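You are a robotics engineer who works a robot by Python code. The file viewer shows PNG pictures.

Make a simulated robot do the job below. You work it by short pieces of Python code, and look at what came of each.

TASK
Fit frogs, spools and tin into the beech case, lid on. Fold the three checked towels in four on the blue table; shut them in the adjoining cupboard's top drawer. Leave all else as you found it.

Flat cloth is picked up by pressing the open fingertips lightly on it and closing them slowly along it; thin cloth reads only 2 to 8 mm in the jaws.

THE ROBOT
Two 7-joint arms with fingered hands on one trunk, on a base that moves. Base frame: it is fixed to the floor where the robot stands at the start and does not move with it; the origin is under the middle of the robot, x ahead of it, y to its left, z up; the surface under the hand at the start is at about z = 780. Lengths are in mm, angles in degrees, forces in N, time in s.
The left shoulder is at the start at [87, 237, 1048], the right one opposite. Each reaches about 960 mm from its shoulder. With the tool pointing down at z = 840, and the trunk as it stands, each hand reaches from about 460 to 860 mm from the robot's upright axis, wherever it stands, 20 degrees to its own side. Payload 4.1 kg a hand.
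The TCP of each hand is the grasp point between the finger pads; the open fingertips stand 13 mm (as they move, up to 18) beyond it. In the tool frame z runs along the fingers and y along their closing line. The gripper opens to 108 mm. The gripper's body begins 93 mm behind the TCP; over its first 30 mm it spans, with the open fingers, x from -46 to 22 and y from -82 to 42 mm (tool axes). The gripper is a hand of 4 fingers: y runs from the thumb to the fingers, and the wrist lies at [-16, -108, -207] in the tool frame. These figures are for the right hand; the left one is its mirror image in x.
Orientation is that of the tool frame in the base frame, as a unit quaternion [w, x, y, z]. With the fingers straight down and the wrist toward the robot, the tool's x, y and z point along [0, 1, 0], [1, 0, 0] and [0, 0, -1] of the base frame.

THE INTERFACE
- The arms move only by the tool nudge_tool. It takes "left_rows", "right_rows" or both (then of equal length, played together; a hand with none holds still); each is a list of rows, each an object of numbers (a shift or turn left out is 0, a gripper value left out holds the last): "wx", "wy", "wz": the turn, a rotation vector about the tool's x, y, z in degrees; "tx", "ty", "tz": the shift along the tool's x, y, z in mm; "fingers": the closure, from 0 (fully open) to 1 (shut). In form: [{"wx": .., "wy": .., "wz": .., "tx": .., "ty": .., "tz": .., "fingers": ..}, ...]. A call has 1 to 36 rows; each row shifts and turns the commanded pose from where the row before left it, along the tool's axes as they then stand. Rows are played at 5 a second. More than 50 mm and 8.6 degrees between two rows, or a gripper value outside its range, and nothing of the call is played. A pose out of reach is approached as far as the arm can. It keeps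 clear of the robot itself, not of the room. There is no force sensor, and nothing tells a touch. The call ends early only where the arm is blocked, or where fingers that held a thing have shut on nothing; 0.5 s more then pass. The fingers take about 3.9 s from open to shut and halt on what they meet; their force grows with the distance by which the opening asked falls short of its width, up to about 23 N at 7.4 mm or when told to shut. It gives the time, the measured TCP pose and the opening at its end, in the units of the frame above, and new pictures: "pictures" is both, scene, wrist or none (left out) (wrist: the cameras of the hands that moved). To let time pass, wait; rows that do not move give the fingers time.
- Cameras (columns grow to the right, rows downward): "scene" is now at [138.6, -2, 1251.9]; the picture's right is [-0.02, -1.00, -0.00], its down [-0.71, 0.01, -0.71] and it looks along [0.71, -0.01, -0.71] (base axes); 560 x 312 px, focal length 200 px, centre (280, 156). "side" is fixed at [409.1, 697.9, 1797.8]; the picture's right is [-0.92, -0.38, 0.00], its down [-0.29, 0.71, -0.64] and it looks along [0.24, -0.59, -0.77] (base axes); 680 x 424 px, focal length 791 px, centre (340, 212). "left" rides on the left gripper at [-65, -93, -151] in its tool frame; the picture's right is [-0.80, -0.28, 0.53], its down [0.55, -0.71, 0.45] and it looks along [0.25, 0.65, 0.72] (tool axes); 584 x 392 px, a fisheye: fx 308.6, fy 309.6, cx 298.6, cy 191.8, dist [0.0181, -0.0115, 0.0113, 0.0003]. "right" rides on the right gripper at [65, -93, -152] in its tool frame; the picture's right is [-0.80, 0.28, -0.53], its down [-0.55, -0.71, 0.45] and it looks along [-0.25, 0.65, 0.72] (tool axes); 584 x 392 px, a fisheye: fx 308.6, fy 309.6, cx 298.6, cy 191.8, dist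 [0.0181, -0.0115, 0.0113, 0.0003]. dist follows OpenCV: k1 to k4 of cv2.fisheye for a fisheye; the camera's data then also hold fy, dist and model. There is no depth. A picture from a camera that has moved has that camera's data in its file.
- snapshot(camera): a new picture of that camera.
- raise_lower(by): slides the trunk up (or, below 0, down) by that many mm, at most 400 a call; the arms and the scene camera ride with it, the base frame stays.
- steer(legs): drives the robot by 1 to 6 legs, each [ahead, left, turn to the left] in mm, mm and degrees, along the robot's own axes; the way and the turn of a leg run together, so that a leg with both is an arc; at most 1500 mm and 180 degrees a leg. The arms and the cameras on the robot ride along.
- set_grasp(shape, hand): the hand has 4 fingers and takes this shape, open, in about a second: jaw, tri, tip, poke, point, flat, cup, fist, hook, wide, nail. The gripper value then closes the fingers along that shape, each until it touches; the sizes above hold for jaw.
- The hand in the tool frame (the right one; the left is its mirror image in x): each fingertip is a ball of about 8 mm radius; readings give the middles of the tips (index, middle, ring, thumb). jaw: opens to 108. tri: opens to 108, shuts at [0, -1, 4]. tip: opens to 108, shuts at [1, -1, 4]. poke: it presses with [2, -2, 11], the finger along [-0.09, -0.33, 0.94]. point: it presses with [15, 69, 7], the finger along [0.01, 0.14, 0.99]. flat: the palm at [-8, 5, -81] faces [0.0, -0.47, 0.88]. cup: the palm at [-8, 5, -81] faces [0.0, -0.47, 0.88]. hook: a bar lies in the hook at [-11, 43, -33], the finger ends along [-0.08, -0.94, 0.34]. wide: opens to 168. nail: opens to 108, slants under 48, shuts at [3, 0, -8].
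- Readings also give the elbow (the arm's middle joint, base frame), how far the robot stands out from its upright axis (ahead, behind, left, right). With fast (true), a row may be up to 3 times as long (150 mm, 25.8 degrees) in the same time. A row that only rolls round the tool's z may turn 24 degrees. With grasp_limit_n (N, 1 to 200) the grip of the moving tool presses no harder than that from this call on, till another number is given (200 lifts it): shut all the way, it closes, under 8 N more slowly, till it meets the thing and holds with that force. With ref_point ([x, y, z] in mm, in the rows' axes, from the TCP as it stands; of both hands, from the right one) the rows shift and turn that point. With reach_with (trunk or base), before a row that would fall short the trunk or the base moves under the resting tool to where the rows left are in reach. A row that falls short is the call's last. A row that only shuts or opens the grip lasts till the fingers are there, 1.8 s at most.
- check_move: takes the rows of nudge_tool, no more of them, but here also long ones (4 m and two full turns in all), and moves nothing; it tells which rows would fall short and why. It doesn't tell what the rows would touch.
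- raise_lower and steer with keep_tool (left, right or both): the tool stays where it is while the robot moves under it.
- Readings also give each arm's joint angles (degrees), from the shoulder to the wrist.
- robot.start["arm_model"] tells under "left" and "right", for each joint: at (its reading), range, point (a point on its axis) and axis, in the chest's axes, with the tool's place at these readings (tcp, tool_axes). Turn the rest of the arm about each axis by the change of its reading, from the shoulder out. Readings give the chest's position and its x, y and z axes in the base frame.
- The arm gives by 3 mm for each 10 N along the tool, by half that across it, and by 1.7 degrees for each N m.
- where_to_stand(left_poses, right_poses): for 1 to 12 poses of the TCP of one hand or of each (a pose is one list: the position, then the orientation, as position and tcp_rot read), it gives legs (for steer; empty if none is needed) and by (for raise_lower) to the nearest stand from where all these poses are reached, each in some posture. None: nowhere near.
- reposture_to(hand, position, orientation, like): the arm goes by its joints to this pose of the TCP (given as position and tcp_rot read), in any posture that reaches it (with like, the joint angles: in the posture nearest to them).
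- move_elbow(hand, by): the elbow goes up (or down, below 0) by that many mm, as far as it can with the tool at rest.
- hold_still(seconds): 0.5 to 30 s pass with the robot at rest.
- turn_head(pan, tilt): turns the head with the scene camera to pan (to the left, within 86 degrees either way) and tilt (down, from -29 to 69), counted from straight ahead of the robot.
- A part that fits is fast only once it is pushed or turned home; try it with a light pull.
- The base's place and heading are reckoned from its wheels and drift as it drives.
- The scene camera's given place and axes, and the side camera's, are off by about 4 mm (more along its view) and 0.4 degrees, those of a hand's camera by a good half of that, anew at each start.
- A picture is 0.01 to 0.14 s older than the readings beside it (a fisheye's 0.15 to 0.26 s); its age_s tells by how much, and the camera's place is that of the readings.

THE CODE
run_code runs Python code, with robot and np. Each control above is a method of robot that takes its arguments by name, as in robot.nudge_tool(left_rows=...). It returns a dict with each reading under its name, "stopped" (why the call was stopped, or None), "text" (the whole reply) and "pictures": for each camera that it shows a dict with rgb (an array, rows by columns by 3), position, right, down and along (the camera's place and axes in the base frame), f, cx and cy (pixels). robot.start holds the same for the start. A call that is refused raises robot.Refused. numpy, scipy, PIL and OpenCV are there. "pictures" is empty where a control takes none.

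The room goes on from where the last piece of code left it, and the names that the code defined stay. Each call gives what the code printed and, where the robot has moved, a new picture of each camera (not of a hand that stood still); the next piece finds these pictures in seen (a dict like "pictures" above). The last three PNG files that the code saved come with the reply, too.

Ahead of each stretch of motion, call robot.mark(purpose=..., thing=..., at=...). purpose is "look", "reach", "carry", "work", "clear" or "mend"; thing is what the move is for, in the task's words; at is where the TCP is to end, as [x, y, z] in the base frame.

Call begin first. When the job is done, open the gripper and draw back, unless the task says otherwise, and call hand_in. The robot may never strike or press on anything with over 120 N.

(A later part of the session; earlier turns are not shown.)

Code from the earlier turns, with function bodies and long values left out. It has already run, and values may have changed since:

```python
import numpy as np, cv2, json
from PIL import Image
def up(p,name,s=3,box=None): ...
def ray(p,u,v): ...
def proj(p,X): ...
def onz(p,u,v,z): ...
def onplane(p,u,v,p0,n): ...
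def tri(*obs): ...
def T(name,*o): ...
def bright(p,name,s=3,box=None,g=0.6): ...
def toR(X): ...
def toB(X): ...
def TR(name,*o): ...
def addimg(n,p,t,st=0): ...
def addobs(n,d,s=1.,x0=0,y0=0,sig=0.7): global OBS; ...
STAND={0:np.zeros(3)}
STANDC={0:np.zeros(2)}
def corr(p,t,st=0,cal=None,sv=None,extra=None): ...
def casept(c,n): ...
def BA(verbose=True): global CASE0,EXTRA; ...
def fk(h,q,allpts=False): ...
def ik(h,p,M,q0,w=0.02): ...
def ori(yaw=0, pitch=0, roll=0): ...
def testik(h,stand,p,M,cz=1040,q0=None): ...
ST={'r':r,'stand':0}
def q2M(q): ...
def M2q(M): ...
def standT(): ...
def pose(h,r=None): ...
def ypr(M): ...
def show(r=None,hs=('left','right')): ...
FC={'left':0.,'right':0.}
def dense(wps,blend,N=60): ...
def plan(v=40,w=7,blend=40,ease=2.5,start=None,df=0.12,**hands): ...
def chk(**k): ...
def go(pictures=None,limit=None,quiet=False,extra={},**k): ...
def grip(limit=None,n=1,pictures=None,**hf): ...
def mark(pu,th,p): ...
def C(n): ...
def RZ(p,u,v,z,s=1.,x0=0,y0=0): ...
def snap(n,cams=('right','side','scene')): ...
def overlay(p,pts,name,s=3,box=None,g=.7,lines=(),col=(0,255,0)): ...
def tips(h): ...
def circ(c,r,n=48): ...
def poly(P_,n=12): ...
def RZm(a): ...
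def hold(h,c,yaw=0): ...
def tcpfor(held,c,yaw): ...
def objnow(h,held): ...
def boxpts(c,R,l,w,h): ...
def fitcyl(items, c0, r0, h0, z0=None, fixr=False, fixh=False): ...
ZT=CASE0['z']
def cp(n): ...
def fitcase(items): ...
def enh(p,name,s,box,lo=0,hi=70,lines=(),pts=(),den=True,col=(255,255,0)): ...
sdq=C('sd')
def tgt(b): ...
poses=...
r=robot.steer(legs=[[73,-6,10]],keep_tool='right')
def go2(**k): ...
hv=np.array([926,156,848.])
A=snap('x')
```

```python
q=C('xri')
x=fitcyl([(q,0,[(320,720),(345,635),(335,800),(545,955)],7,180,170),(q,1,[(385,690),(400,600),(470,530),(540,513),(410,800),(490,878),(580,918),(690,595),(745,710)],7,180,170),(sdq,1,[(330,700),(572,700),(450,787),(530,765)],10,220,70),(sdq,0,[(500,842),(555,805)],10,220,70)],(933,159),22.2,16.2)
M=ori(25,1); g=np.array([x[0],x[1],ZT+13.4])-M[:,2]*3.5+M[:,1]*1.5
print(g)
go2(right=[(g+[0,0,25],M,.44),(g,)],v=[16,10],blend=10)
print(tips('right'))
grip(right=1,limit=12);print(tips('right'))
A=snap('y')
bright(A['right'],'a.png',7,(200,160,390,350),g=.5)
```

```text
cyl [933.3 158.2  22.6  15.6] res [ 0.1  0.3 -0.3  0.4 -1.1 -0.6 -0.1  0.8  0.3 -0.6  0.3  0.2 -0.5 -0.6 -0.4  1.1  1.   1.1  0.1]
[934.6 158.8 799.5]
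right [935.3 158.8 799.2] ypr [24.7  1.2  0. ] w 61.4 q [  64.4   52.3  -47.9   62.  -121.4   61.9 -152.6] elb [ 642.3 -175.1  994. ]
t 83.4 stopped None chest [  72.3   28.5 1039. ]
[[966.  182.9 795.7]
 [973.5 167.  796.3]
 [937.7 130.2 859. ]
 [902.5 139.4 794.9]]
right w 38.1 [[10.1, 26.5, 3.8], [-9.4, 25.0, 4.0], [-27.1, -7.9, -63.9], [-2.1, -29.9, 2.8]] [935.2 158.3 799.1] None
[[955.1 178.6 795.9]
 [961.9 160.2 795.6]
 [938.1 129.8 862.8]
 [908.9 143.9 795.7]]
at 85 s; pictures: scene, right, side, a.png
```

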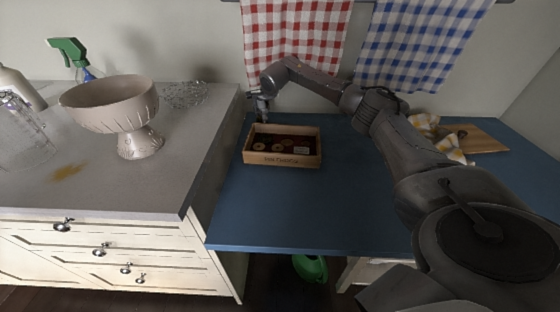

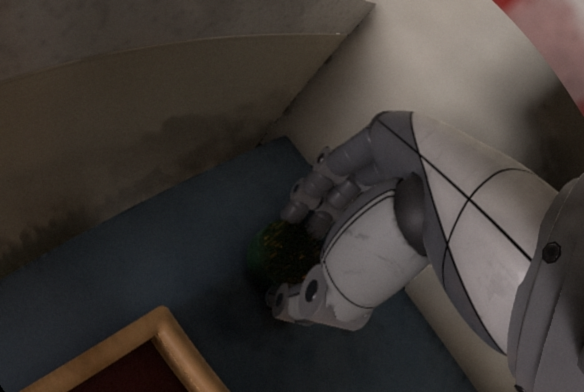

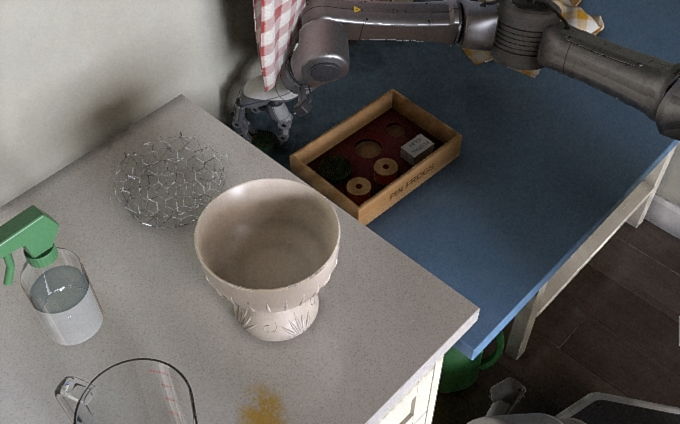

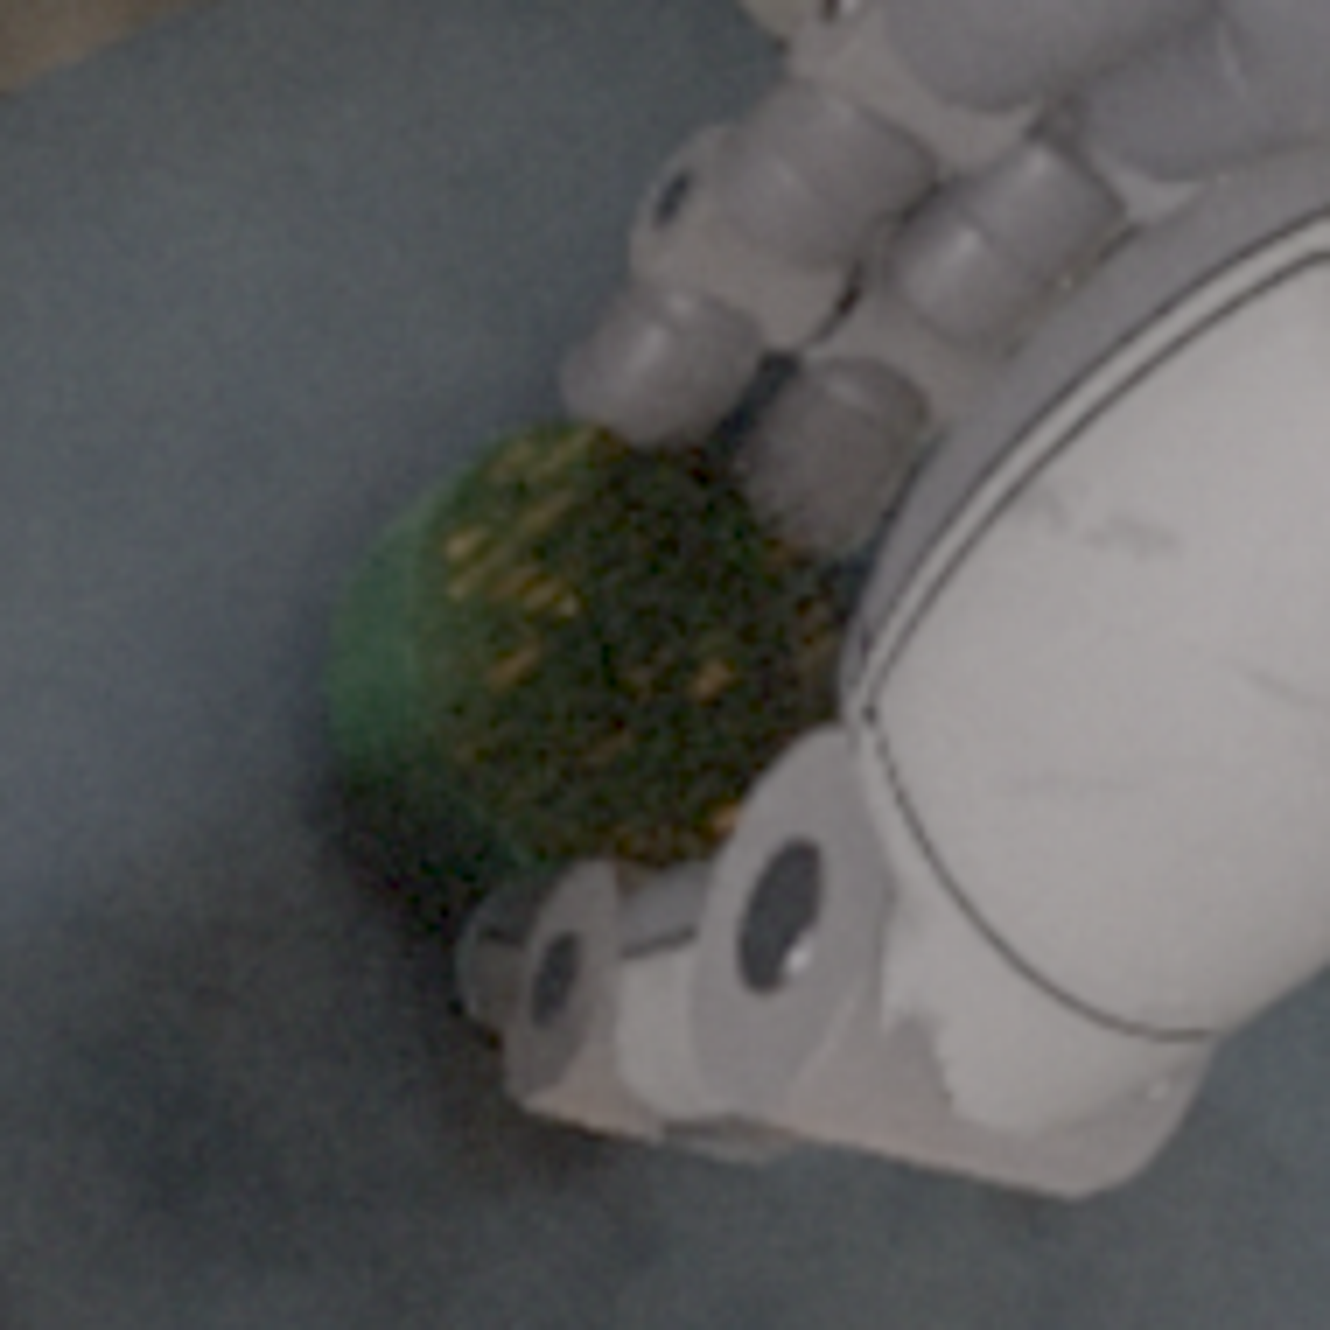

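```python
q=C('yri')
x=fitcyl([(q,0,[(325,680),(345,590),(335,770)],7,200,160),(q,1,[(408,620),(420,530),(480,455),(550,420),(430,740),(490,830),(540,870)],7,200,160)],(933,158),22.4,15.8,fixr=True,fixh=True)
HF=hold('right',(x[0],x[1],ZT)); print(HF[0])
MID=cp('mid');print(MID)
p0,M0=pose('right')
p1,M1=tcpfor(HF,MID+[0,0,14],25); print(p1,ypr(M1))
mark('carry','middle frog',p1-[0,0,17])
go2(right=[(p0+[-14,-8,68],),(np.r_[p1[:2],870],M1),(p1,)],v=[22,35,15],blend=[22,20])
A=snap('z')
c,R=objnow('right',HF);print(c)
overlay(C('zri'),[cp('BLt'),cp('BLi'),cp('FLt')],'a.png',5,(130,70,410,350),g=.55,lines=[circ(c,22.4),circ(MID,24)])
overlay(sdq|{'rgb':A['side']['rgb']},[],'c.png',10,(310,90,430,200),g=.6,lines=[circ(c,22.4),circ(MID,24)])
```

```text
cyl [933.1 159.1  22.4  15.8] res [ 0.  -0.2  0.9 -0.8 -0.  -0.2  0.7 -0.   0.2 -0.1]
[ 1.6 -1.9 16.5]
[783.9  47.6 794.1]
[786.1  47.7 824.6] [49.7  1.2  0. ]
right [786.2  46.8 825.1] ypr [49.7  1.   0.1] w 36.5 q [  45.3   77.1  -39.1   97.8 -100.9   56.8 -169.2] elb [ 580.3 -349.7 1017. ]
t 88.2 stopped None chest [  72.2   27.7 1039.4]
[783.9  46.6 808.6]
at 88 s; pictures: scene, right, side, a.png, c.png
```

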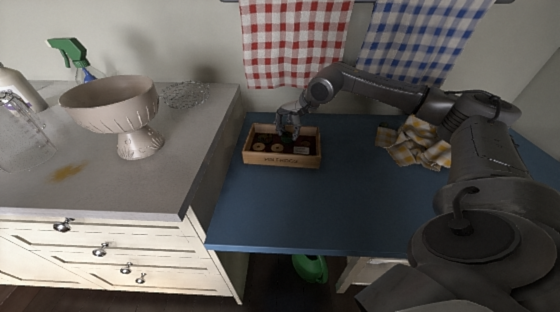

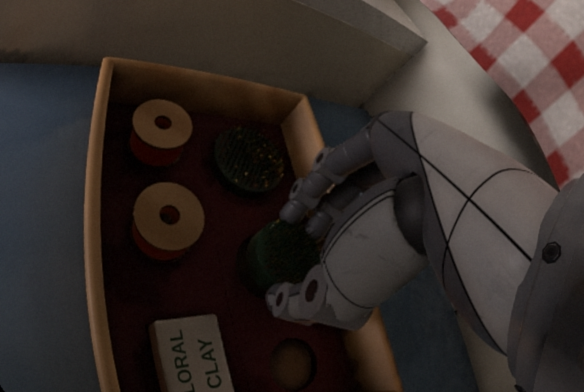

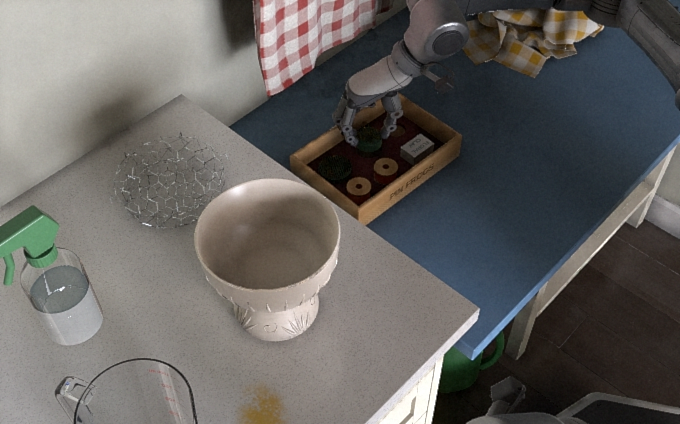

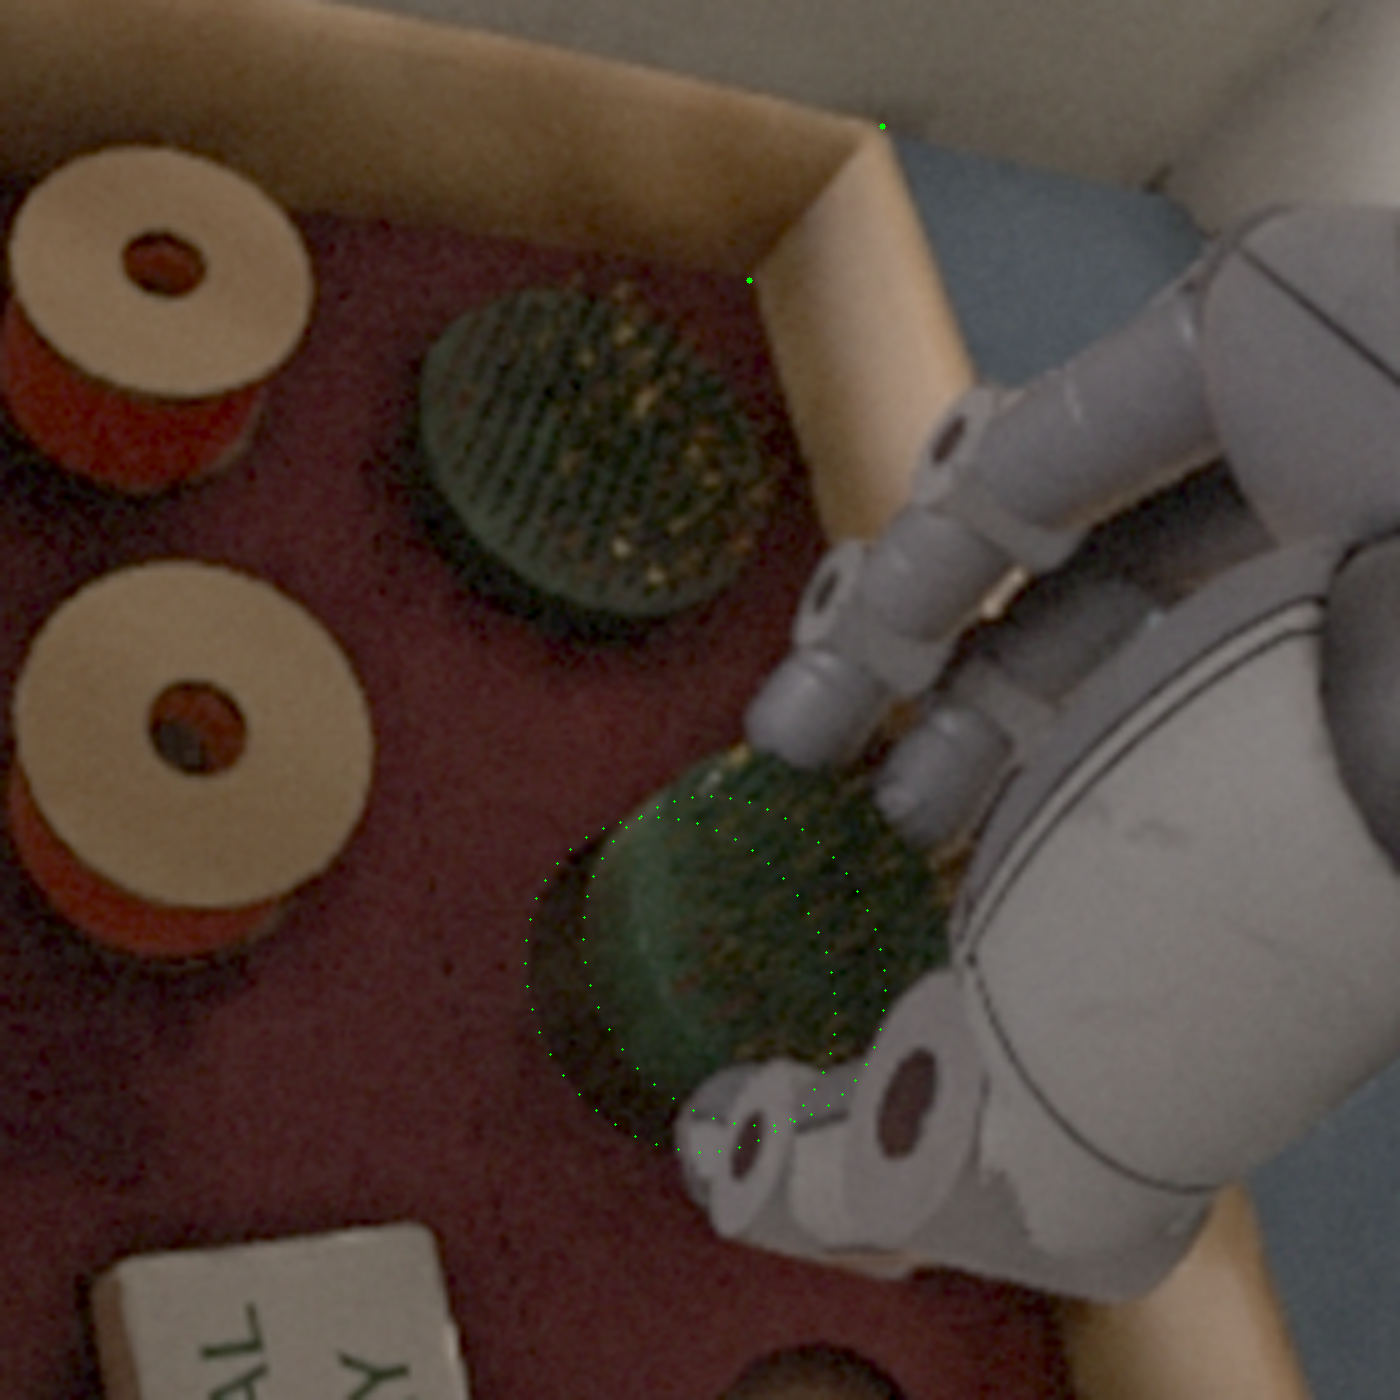

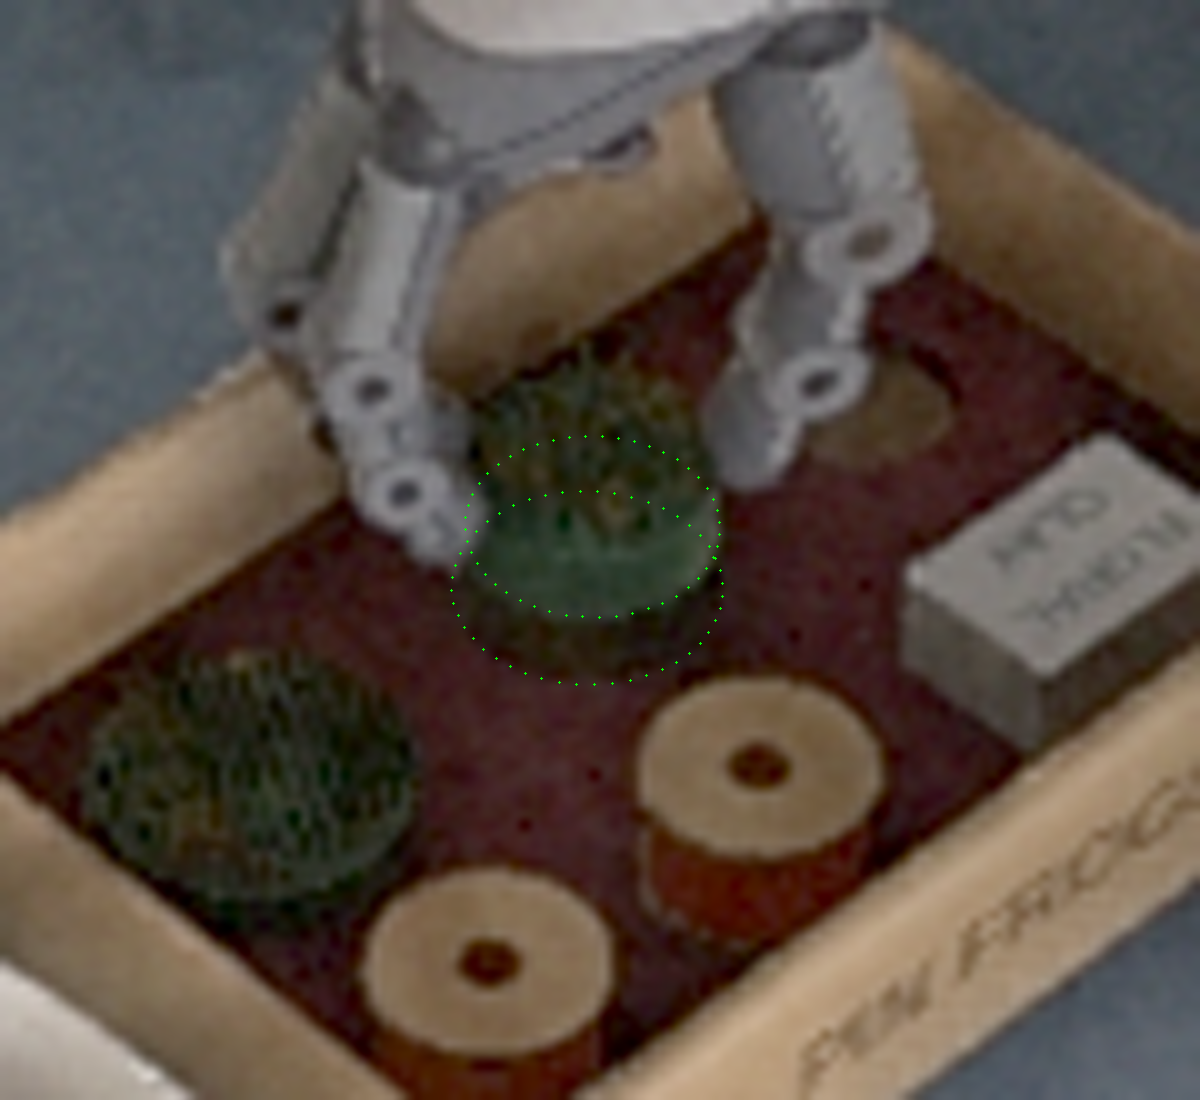

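```python
p,M=pose('right')
go(right=[(p+[0,0.9,-6],RZm(-1.5)@M),(p+[0,0.9,-18.3],)],v=[6,5],blend=3,ease=1.5)
A=snap('A')
c,R=objnow('right',HF);print(c)
enh(C('Ari'),'a.png',8,(190,170,350,330),hi=80,lines=[circ(MID,24),circ(c+[0,0,15.8],22.4)])
enh(sdq|{'rgb':A['side']['rgb']},'c.png',12,(325,110,415,190),hi=100,lines=[circ(MID,24),circ(c+[0,0,15.8],22.4)])
```

```text
right [785.9  48.2 807.4] ypr [48.3  1.  -0.1] w 37.1 q [  44.3   76.2  -39.9   98.  -103.4   55.7 -166.8] elb [ 579.9 -348.7 1009. ]
t 90.1 stopped None chest [  72.    27.7 1039.4]
[783.7  48.  790.9]
at 90 s; pictures: scene, right, side, a.png, c.png
```

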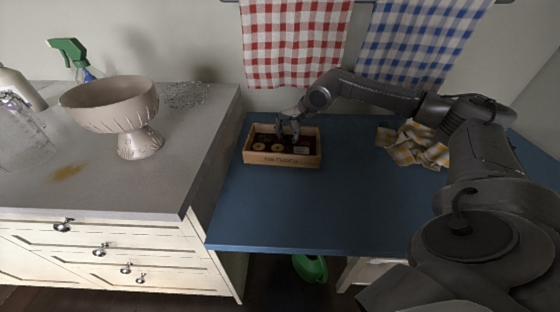

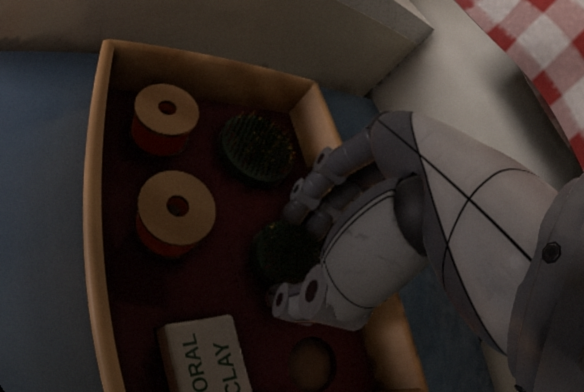

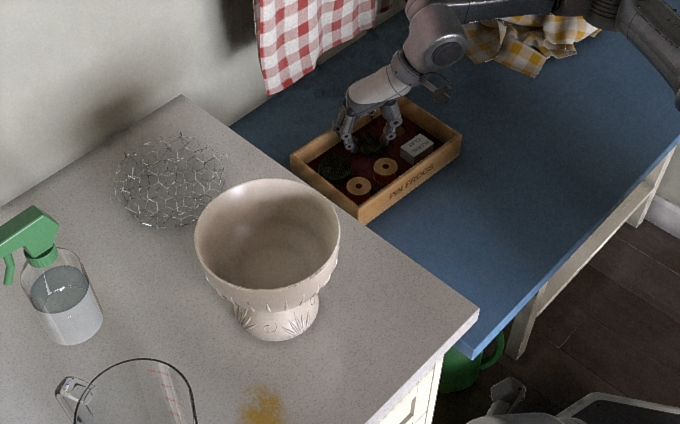

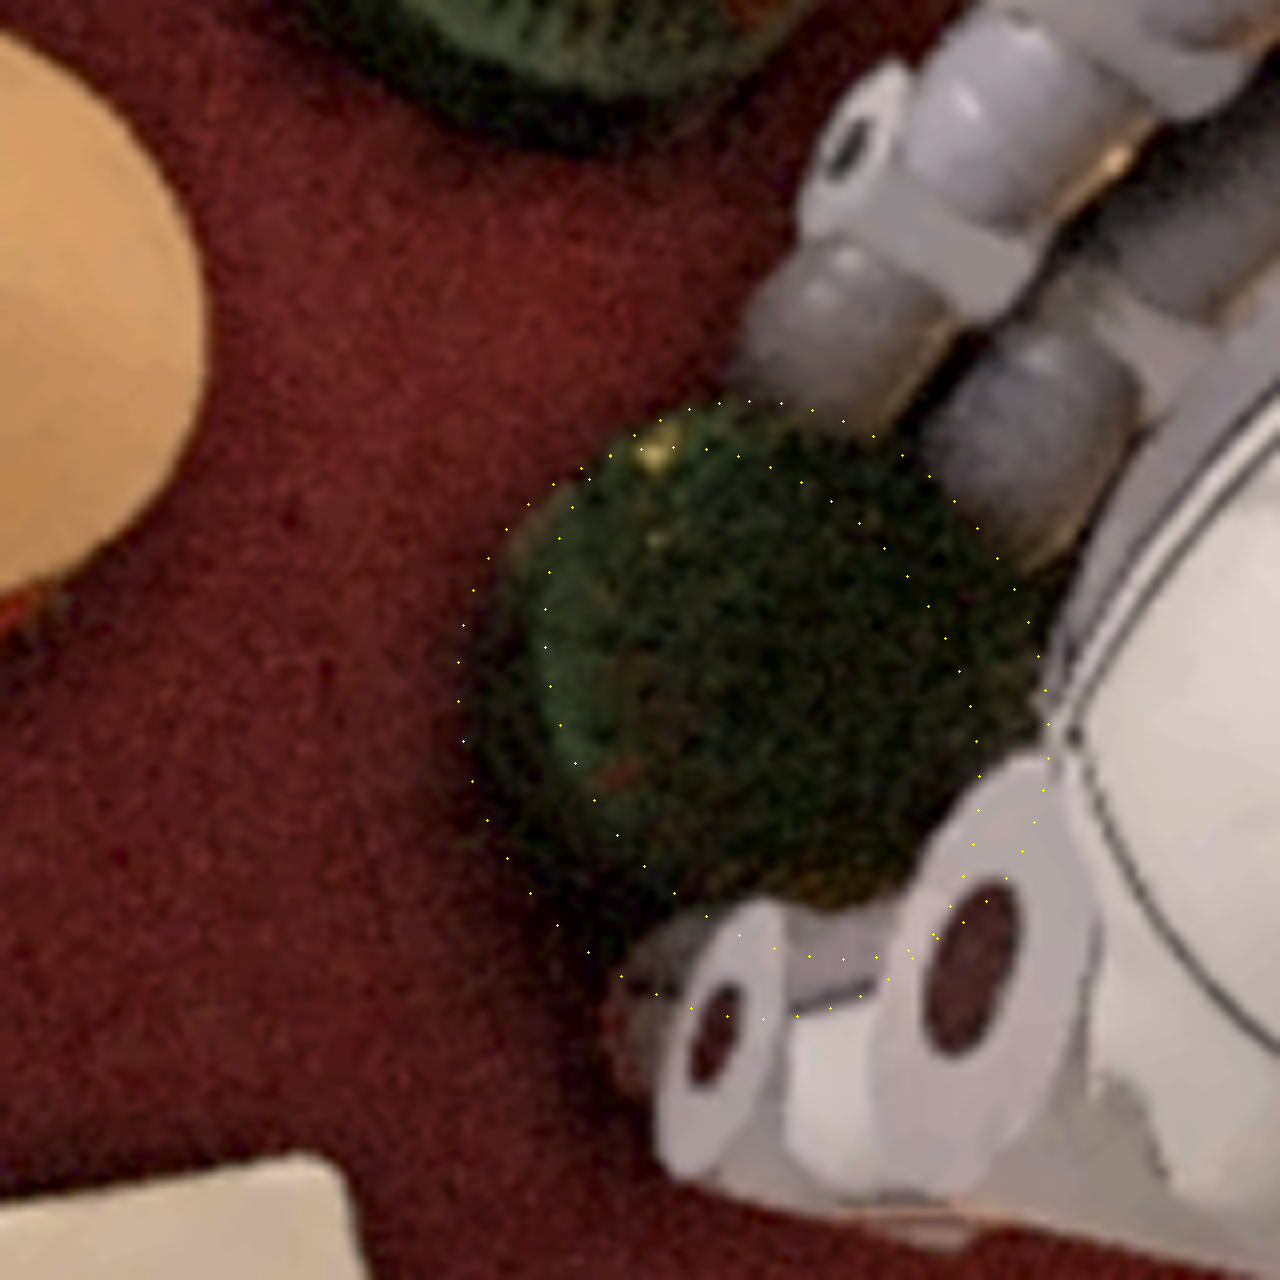

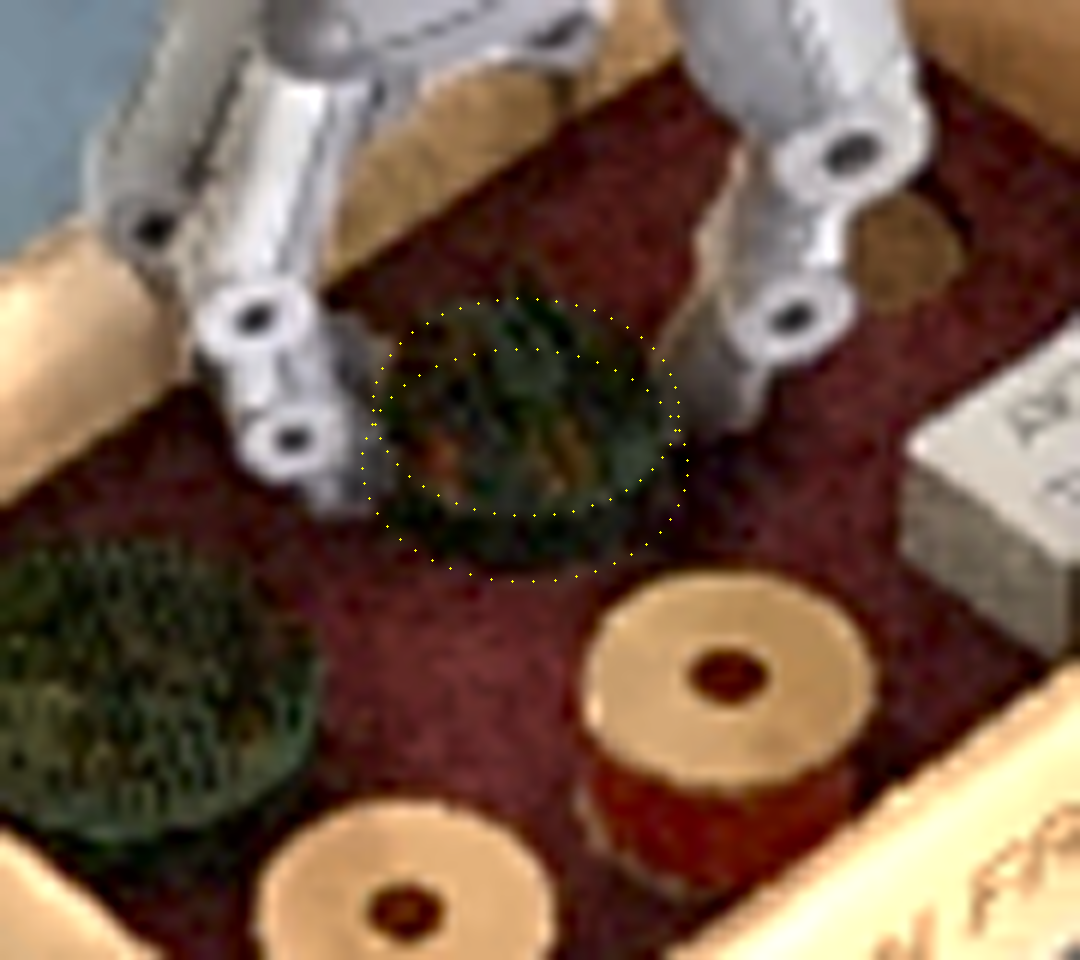

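```python
p,M=pose('right')
mark('clear','middle frog',p+[0,0,55])
r=robot.nudge_tool(right_rows=[dict(ty=-0.8,fingers=0.54),dict(fingers=0.54),dict(fingers=0.54)]);ST['r']=r;FC['right']=.54;print(r['right_grip_width'])
p,M=pose('right')
go(right=[(p+[0,0,52],RZm(-10)@M)],v=16)
A=snap('B')
enh(C('Bri'),'a.png',6,(120,130,350,392),hi=90,lines=[circ(MID,24),circ(MID+[0,0,10.6],22.4)])
enh(sdq|{'rgb':A['side']['rgb']},'c.png',10,(305,110,435,210),hi=110,lines=[circ(MID,24),circ(MID+[0,0,10.6],22.4)])
bright(C('xsc'),'b.png',8,(390,90,540,190),g=.7)
```

```text
47.4
right [784.8  46.9 858.8] ypr [38.4  0.9 -0.1] w 49.6 q [  50.    78.2  -38.9  101.5 -107.6   64.1 -152.3] elb [ 584.9 -344.8 1037. ]
t 93.9 stopped None chest [  71.7   27.7 1039.4]
at 94 s; pictures: scene, right, side, a.png, c.png, b.png
```

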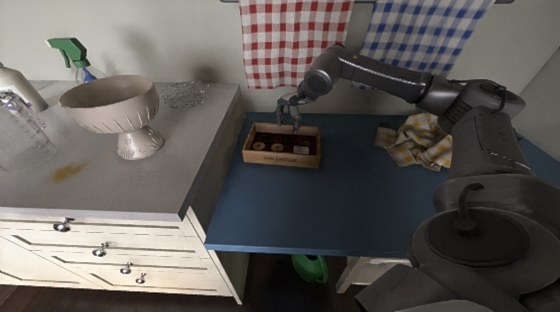

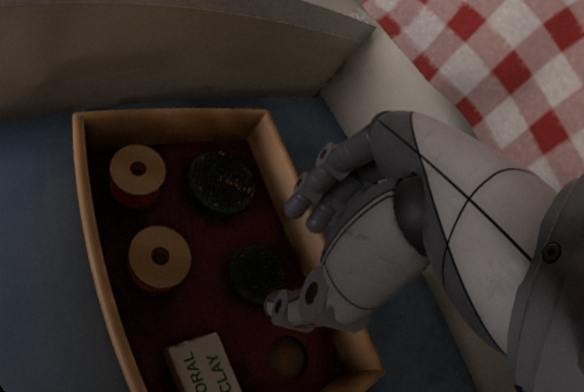

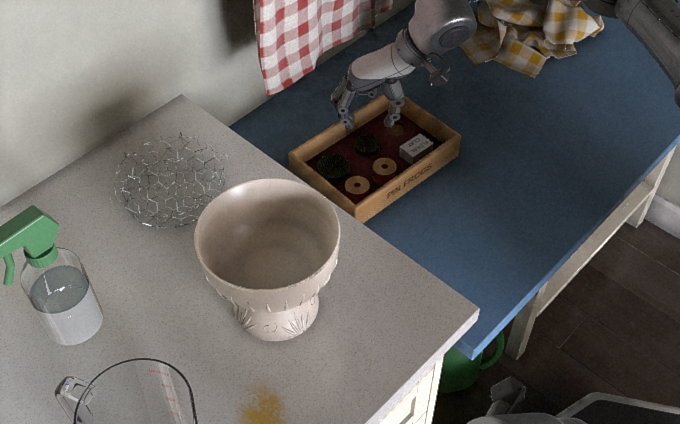

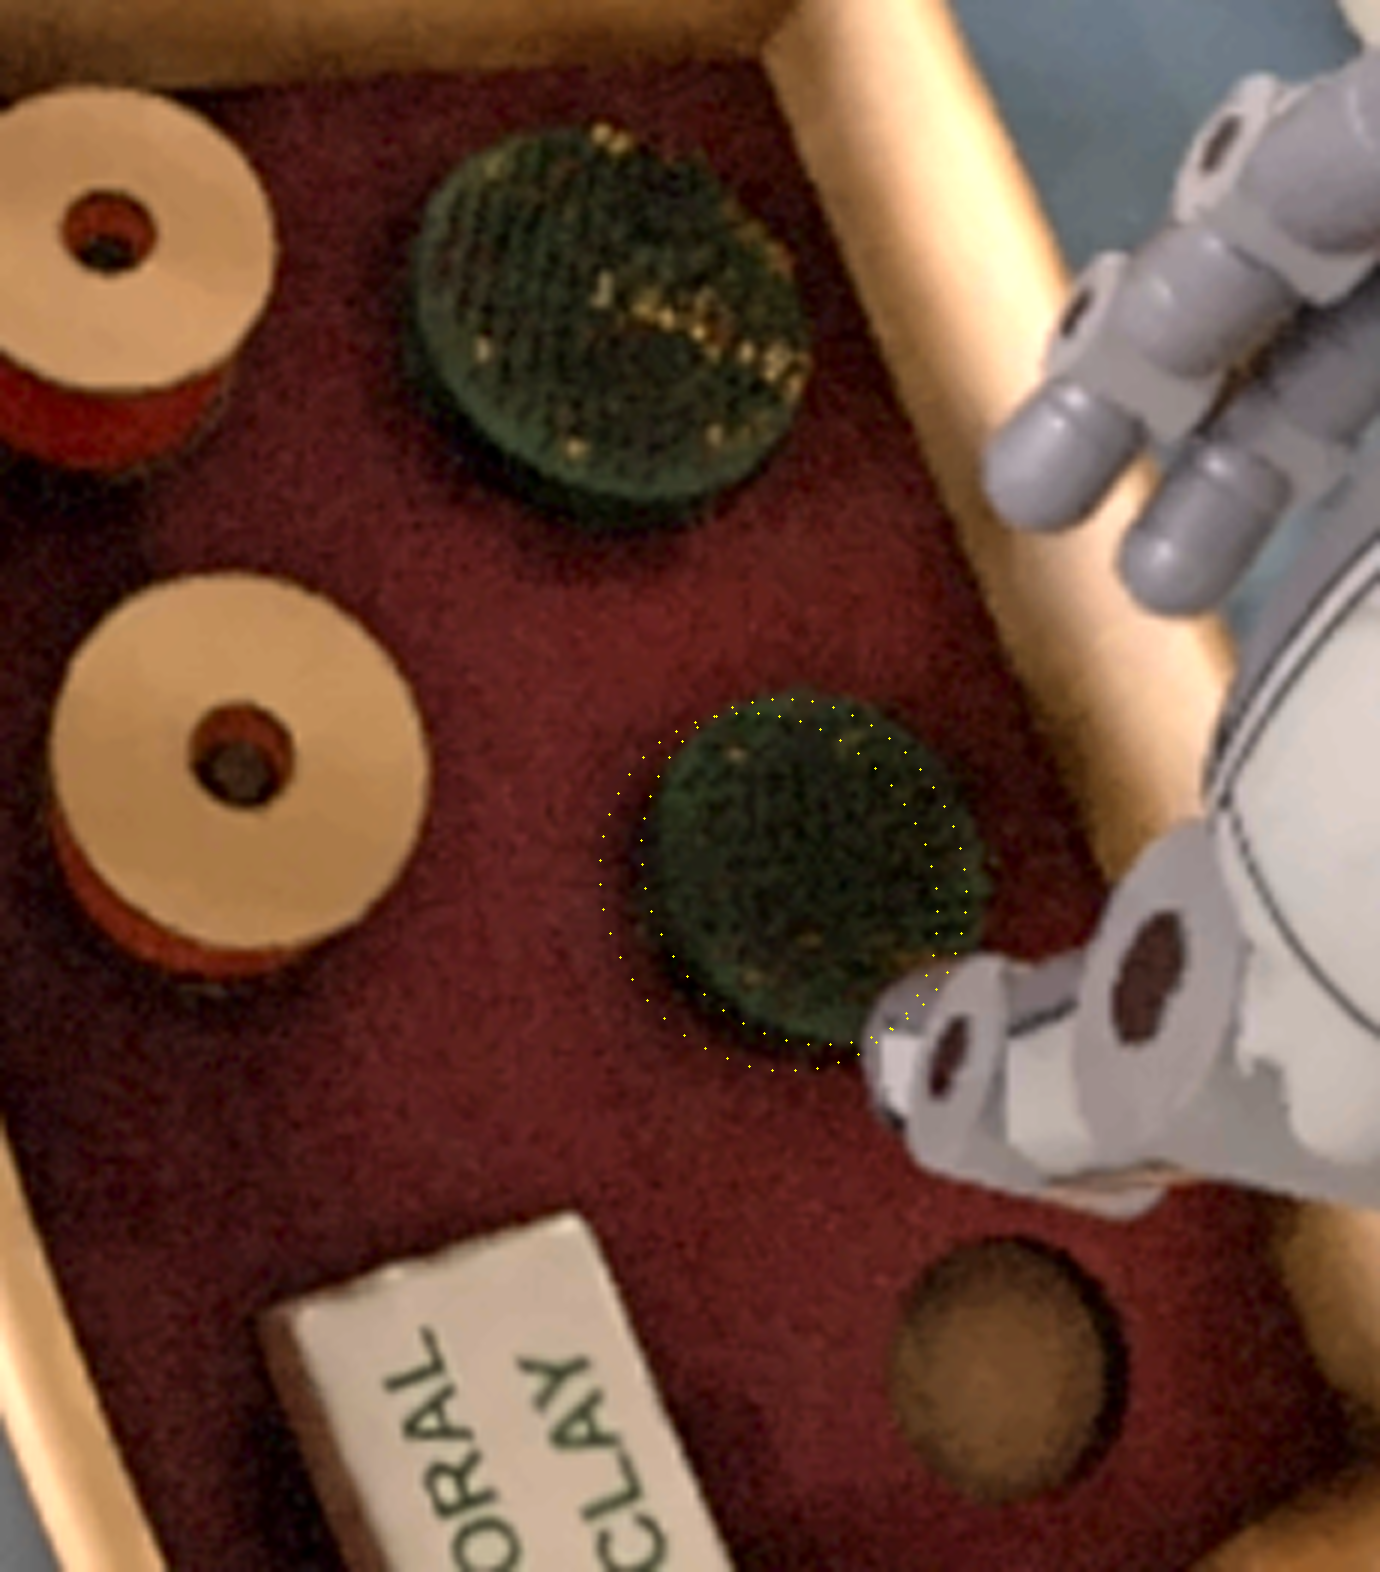

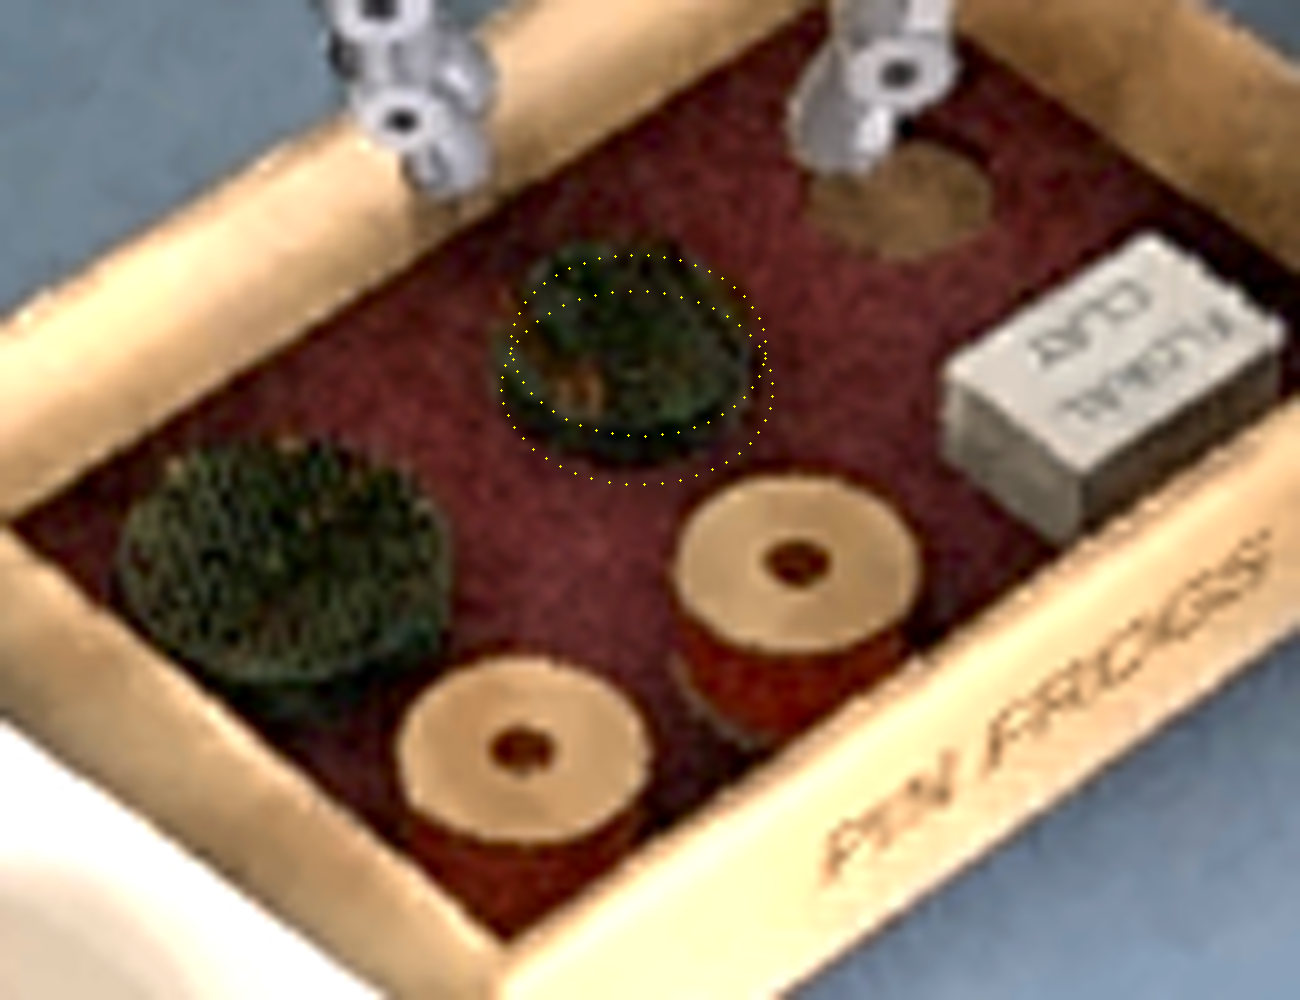

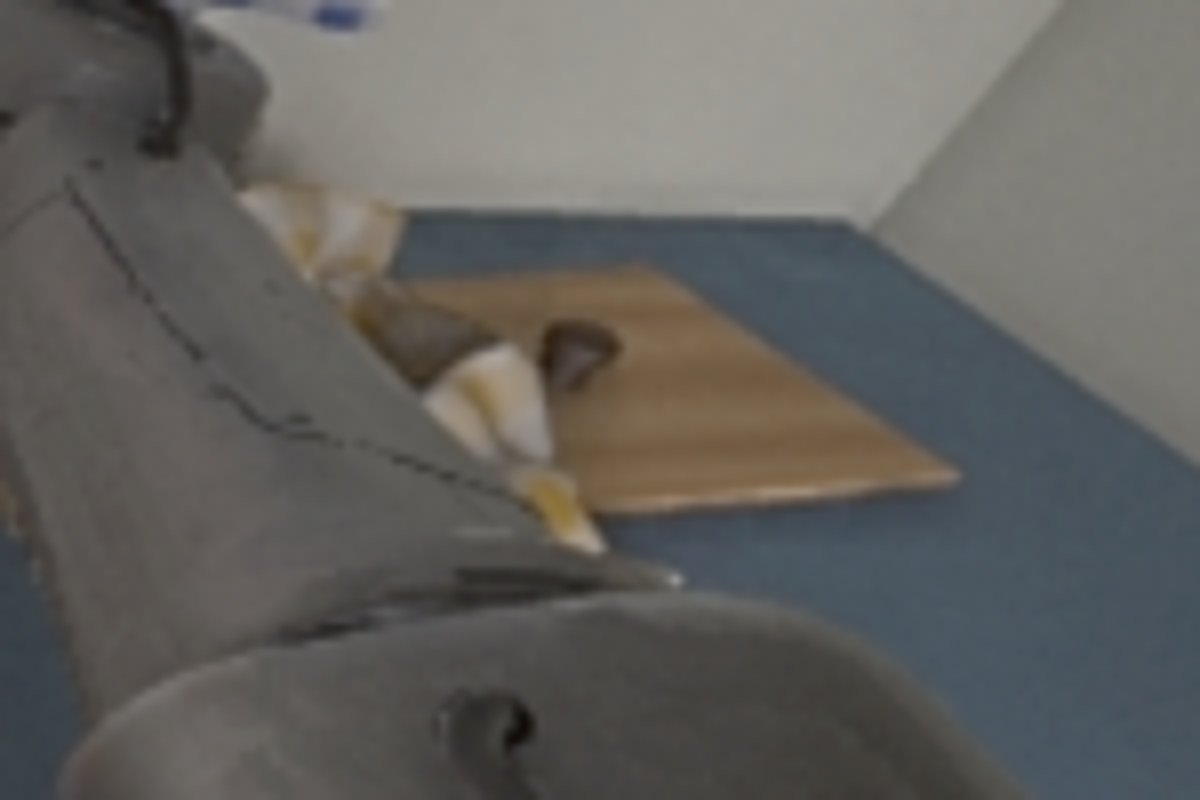

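```python
fitcase([(C('Bri'),dict(BLi=(762,62),small=(1008,1370)),6,120,130),(C('Bri'),dict(FLt=(73,113),BLt=(267,108),BRt=(383,372)),1,0,0),(sdq,dict(FLt=(503,985)),10,305,110)])
def ortho(p,name=None,xr=(380,1030),yr=(-880,260),z=None,s=1.4,g=.65,grid=100,pts=(),lines=()):
    z=ZT if z is None else z
    X=np.arange(xr[1],xr[0],-1/s);Y=np.arange(yr[1],yr[0],-1/s)
    G=np.stack(list(np.meshgrid(X,Y,indexing='ij'))+[np.full((len(X),len(Y)),z)],-1)
    B=toB(G.reshape(-1,3)); uv=proj(p,B).reshape(len(X),len(Y),2).astype(np.float32)-.5
    fr=((B-p['position'])@p['along']).reshape(len(X),len(Y))>0; uv[~fr]=-10
    a=((np.asarray(p['rgb']).astype(float)/255)**g*255).astype(np.uint8)
    o=np.ascontiguousarray(cv2.remap(a,uv[...,0],uv[...,1],cv2.INTER_CUBIC))
    if grid:
        for x in range(int(np.ceil(xr[0]/grid))*grid,int(xr[1]),grid):
            v=int((xr[1]-x)*s);cv2.putText(o,str(x),(2,v-2),0,.45,(0,255,0),1)
            for y in range(int(np.ceil(yr[0]/grid))*grid,int(yr[1]),grid):
                u=int((yr[1]-y)*s);cv2.drawMarker(o,(u,v),(0,255,0),cv2.MARKER_CROSS,7,1)
        for y in range(int(np.ceil(yr[0]/grid))*grid,int(yr[1]),grid): cv2.putText(o,str(y),(int((yr[1]-y)*s)-15,12),0,.45,(0,255,0),1)
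    for P_ in pts: cv2.circle(o,(int((yr[1]-P_[1])*s),int((xr[1]-P_[0])*s)),4,(255,0,255),-1)
    if name: Image.fromarray(o).save(name)
    return o
kw=dict(xr=(540,980),yr=(-800,-230),z=ZT+10,s=1.6)
o=np.vstack([np.hstack([ortho(C('Bsi'),**kw),ortho(C('Bsc'),**kw)]),np.hstack([ortho(C('bri'),**kw),ortho(C('sc'),**kw)])]);Image.fromarray(o).save('a.png')
bright(C('Bsi'),'b.png',8,(440,0,620,100),g=.7)
bright(C('bri'),'c.png',6,(280,0,520,160),g=.6)
```

```text
case [756.8  60.1  -5. ] [-0.9 -1.2  0.4 -0.1 -0.3 -1.6  0.6  1.   2.7  0.6  0.5  0.7]
at 94 s; pictures: a.png, b.png, c.png
```

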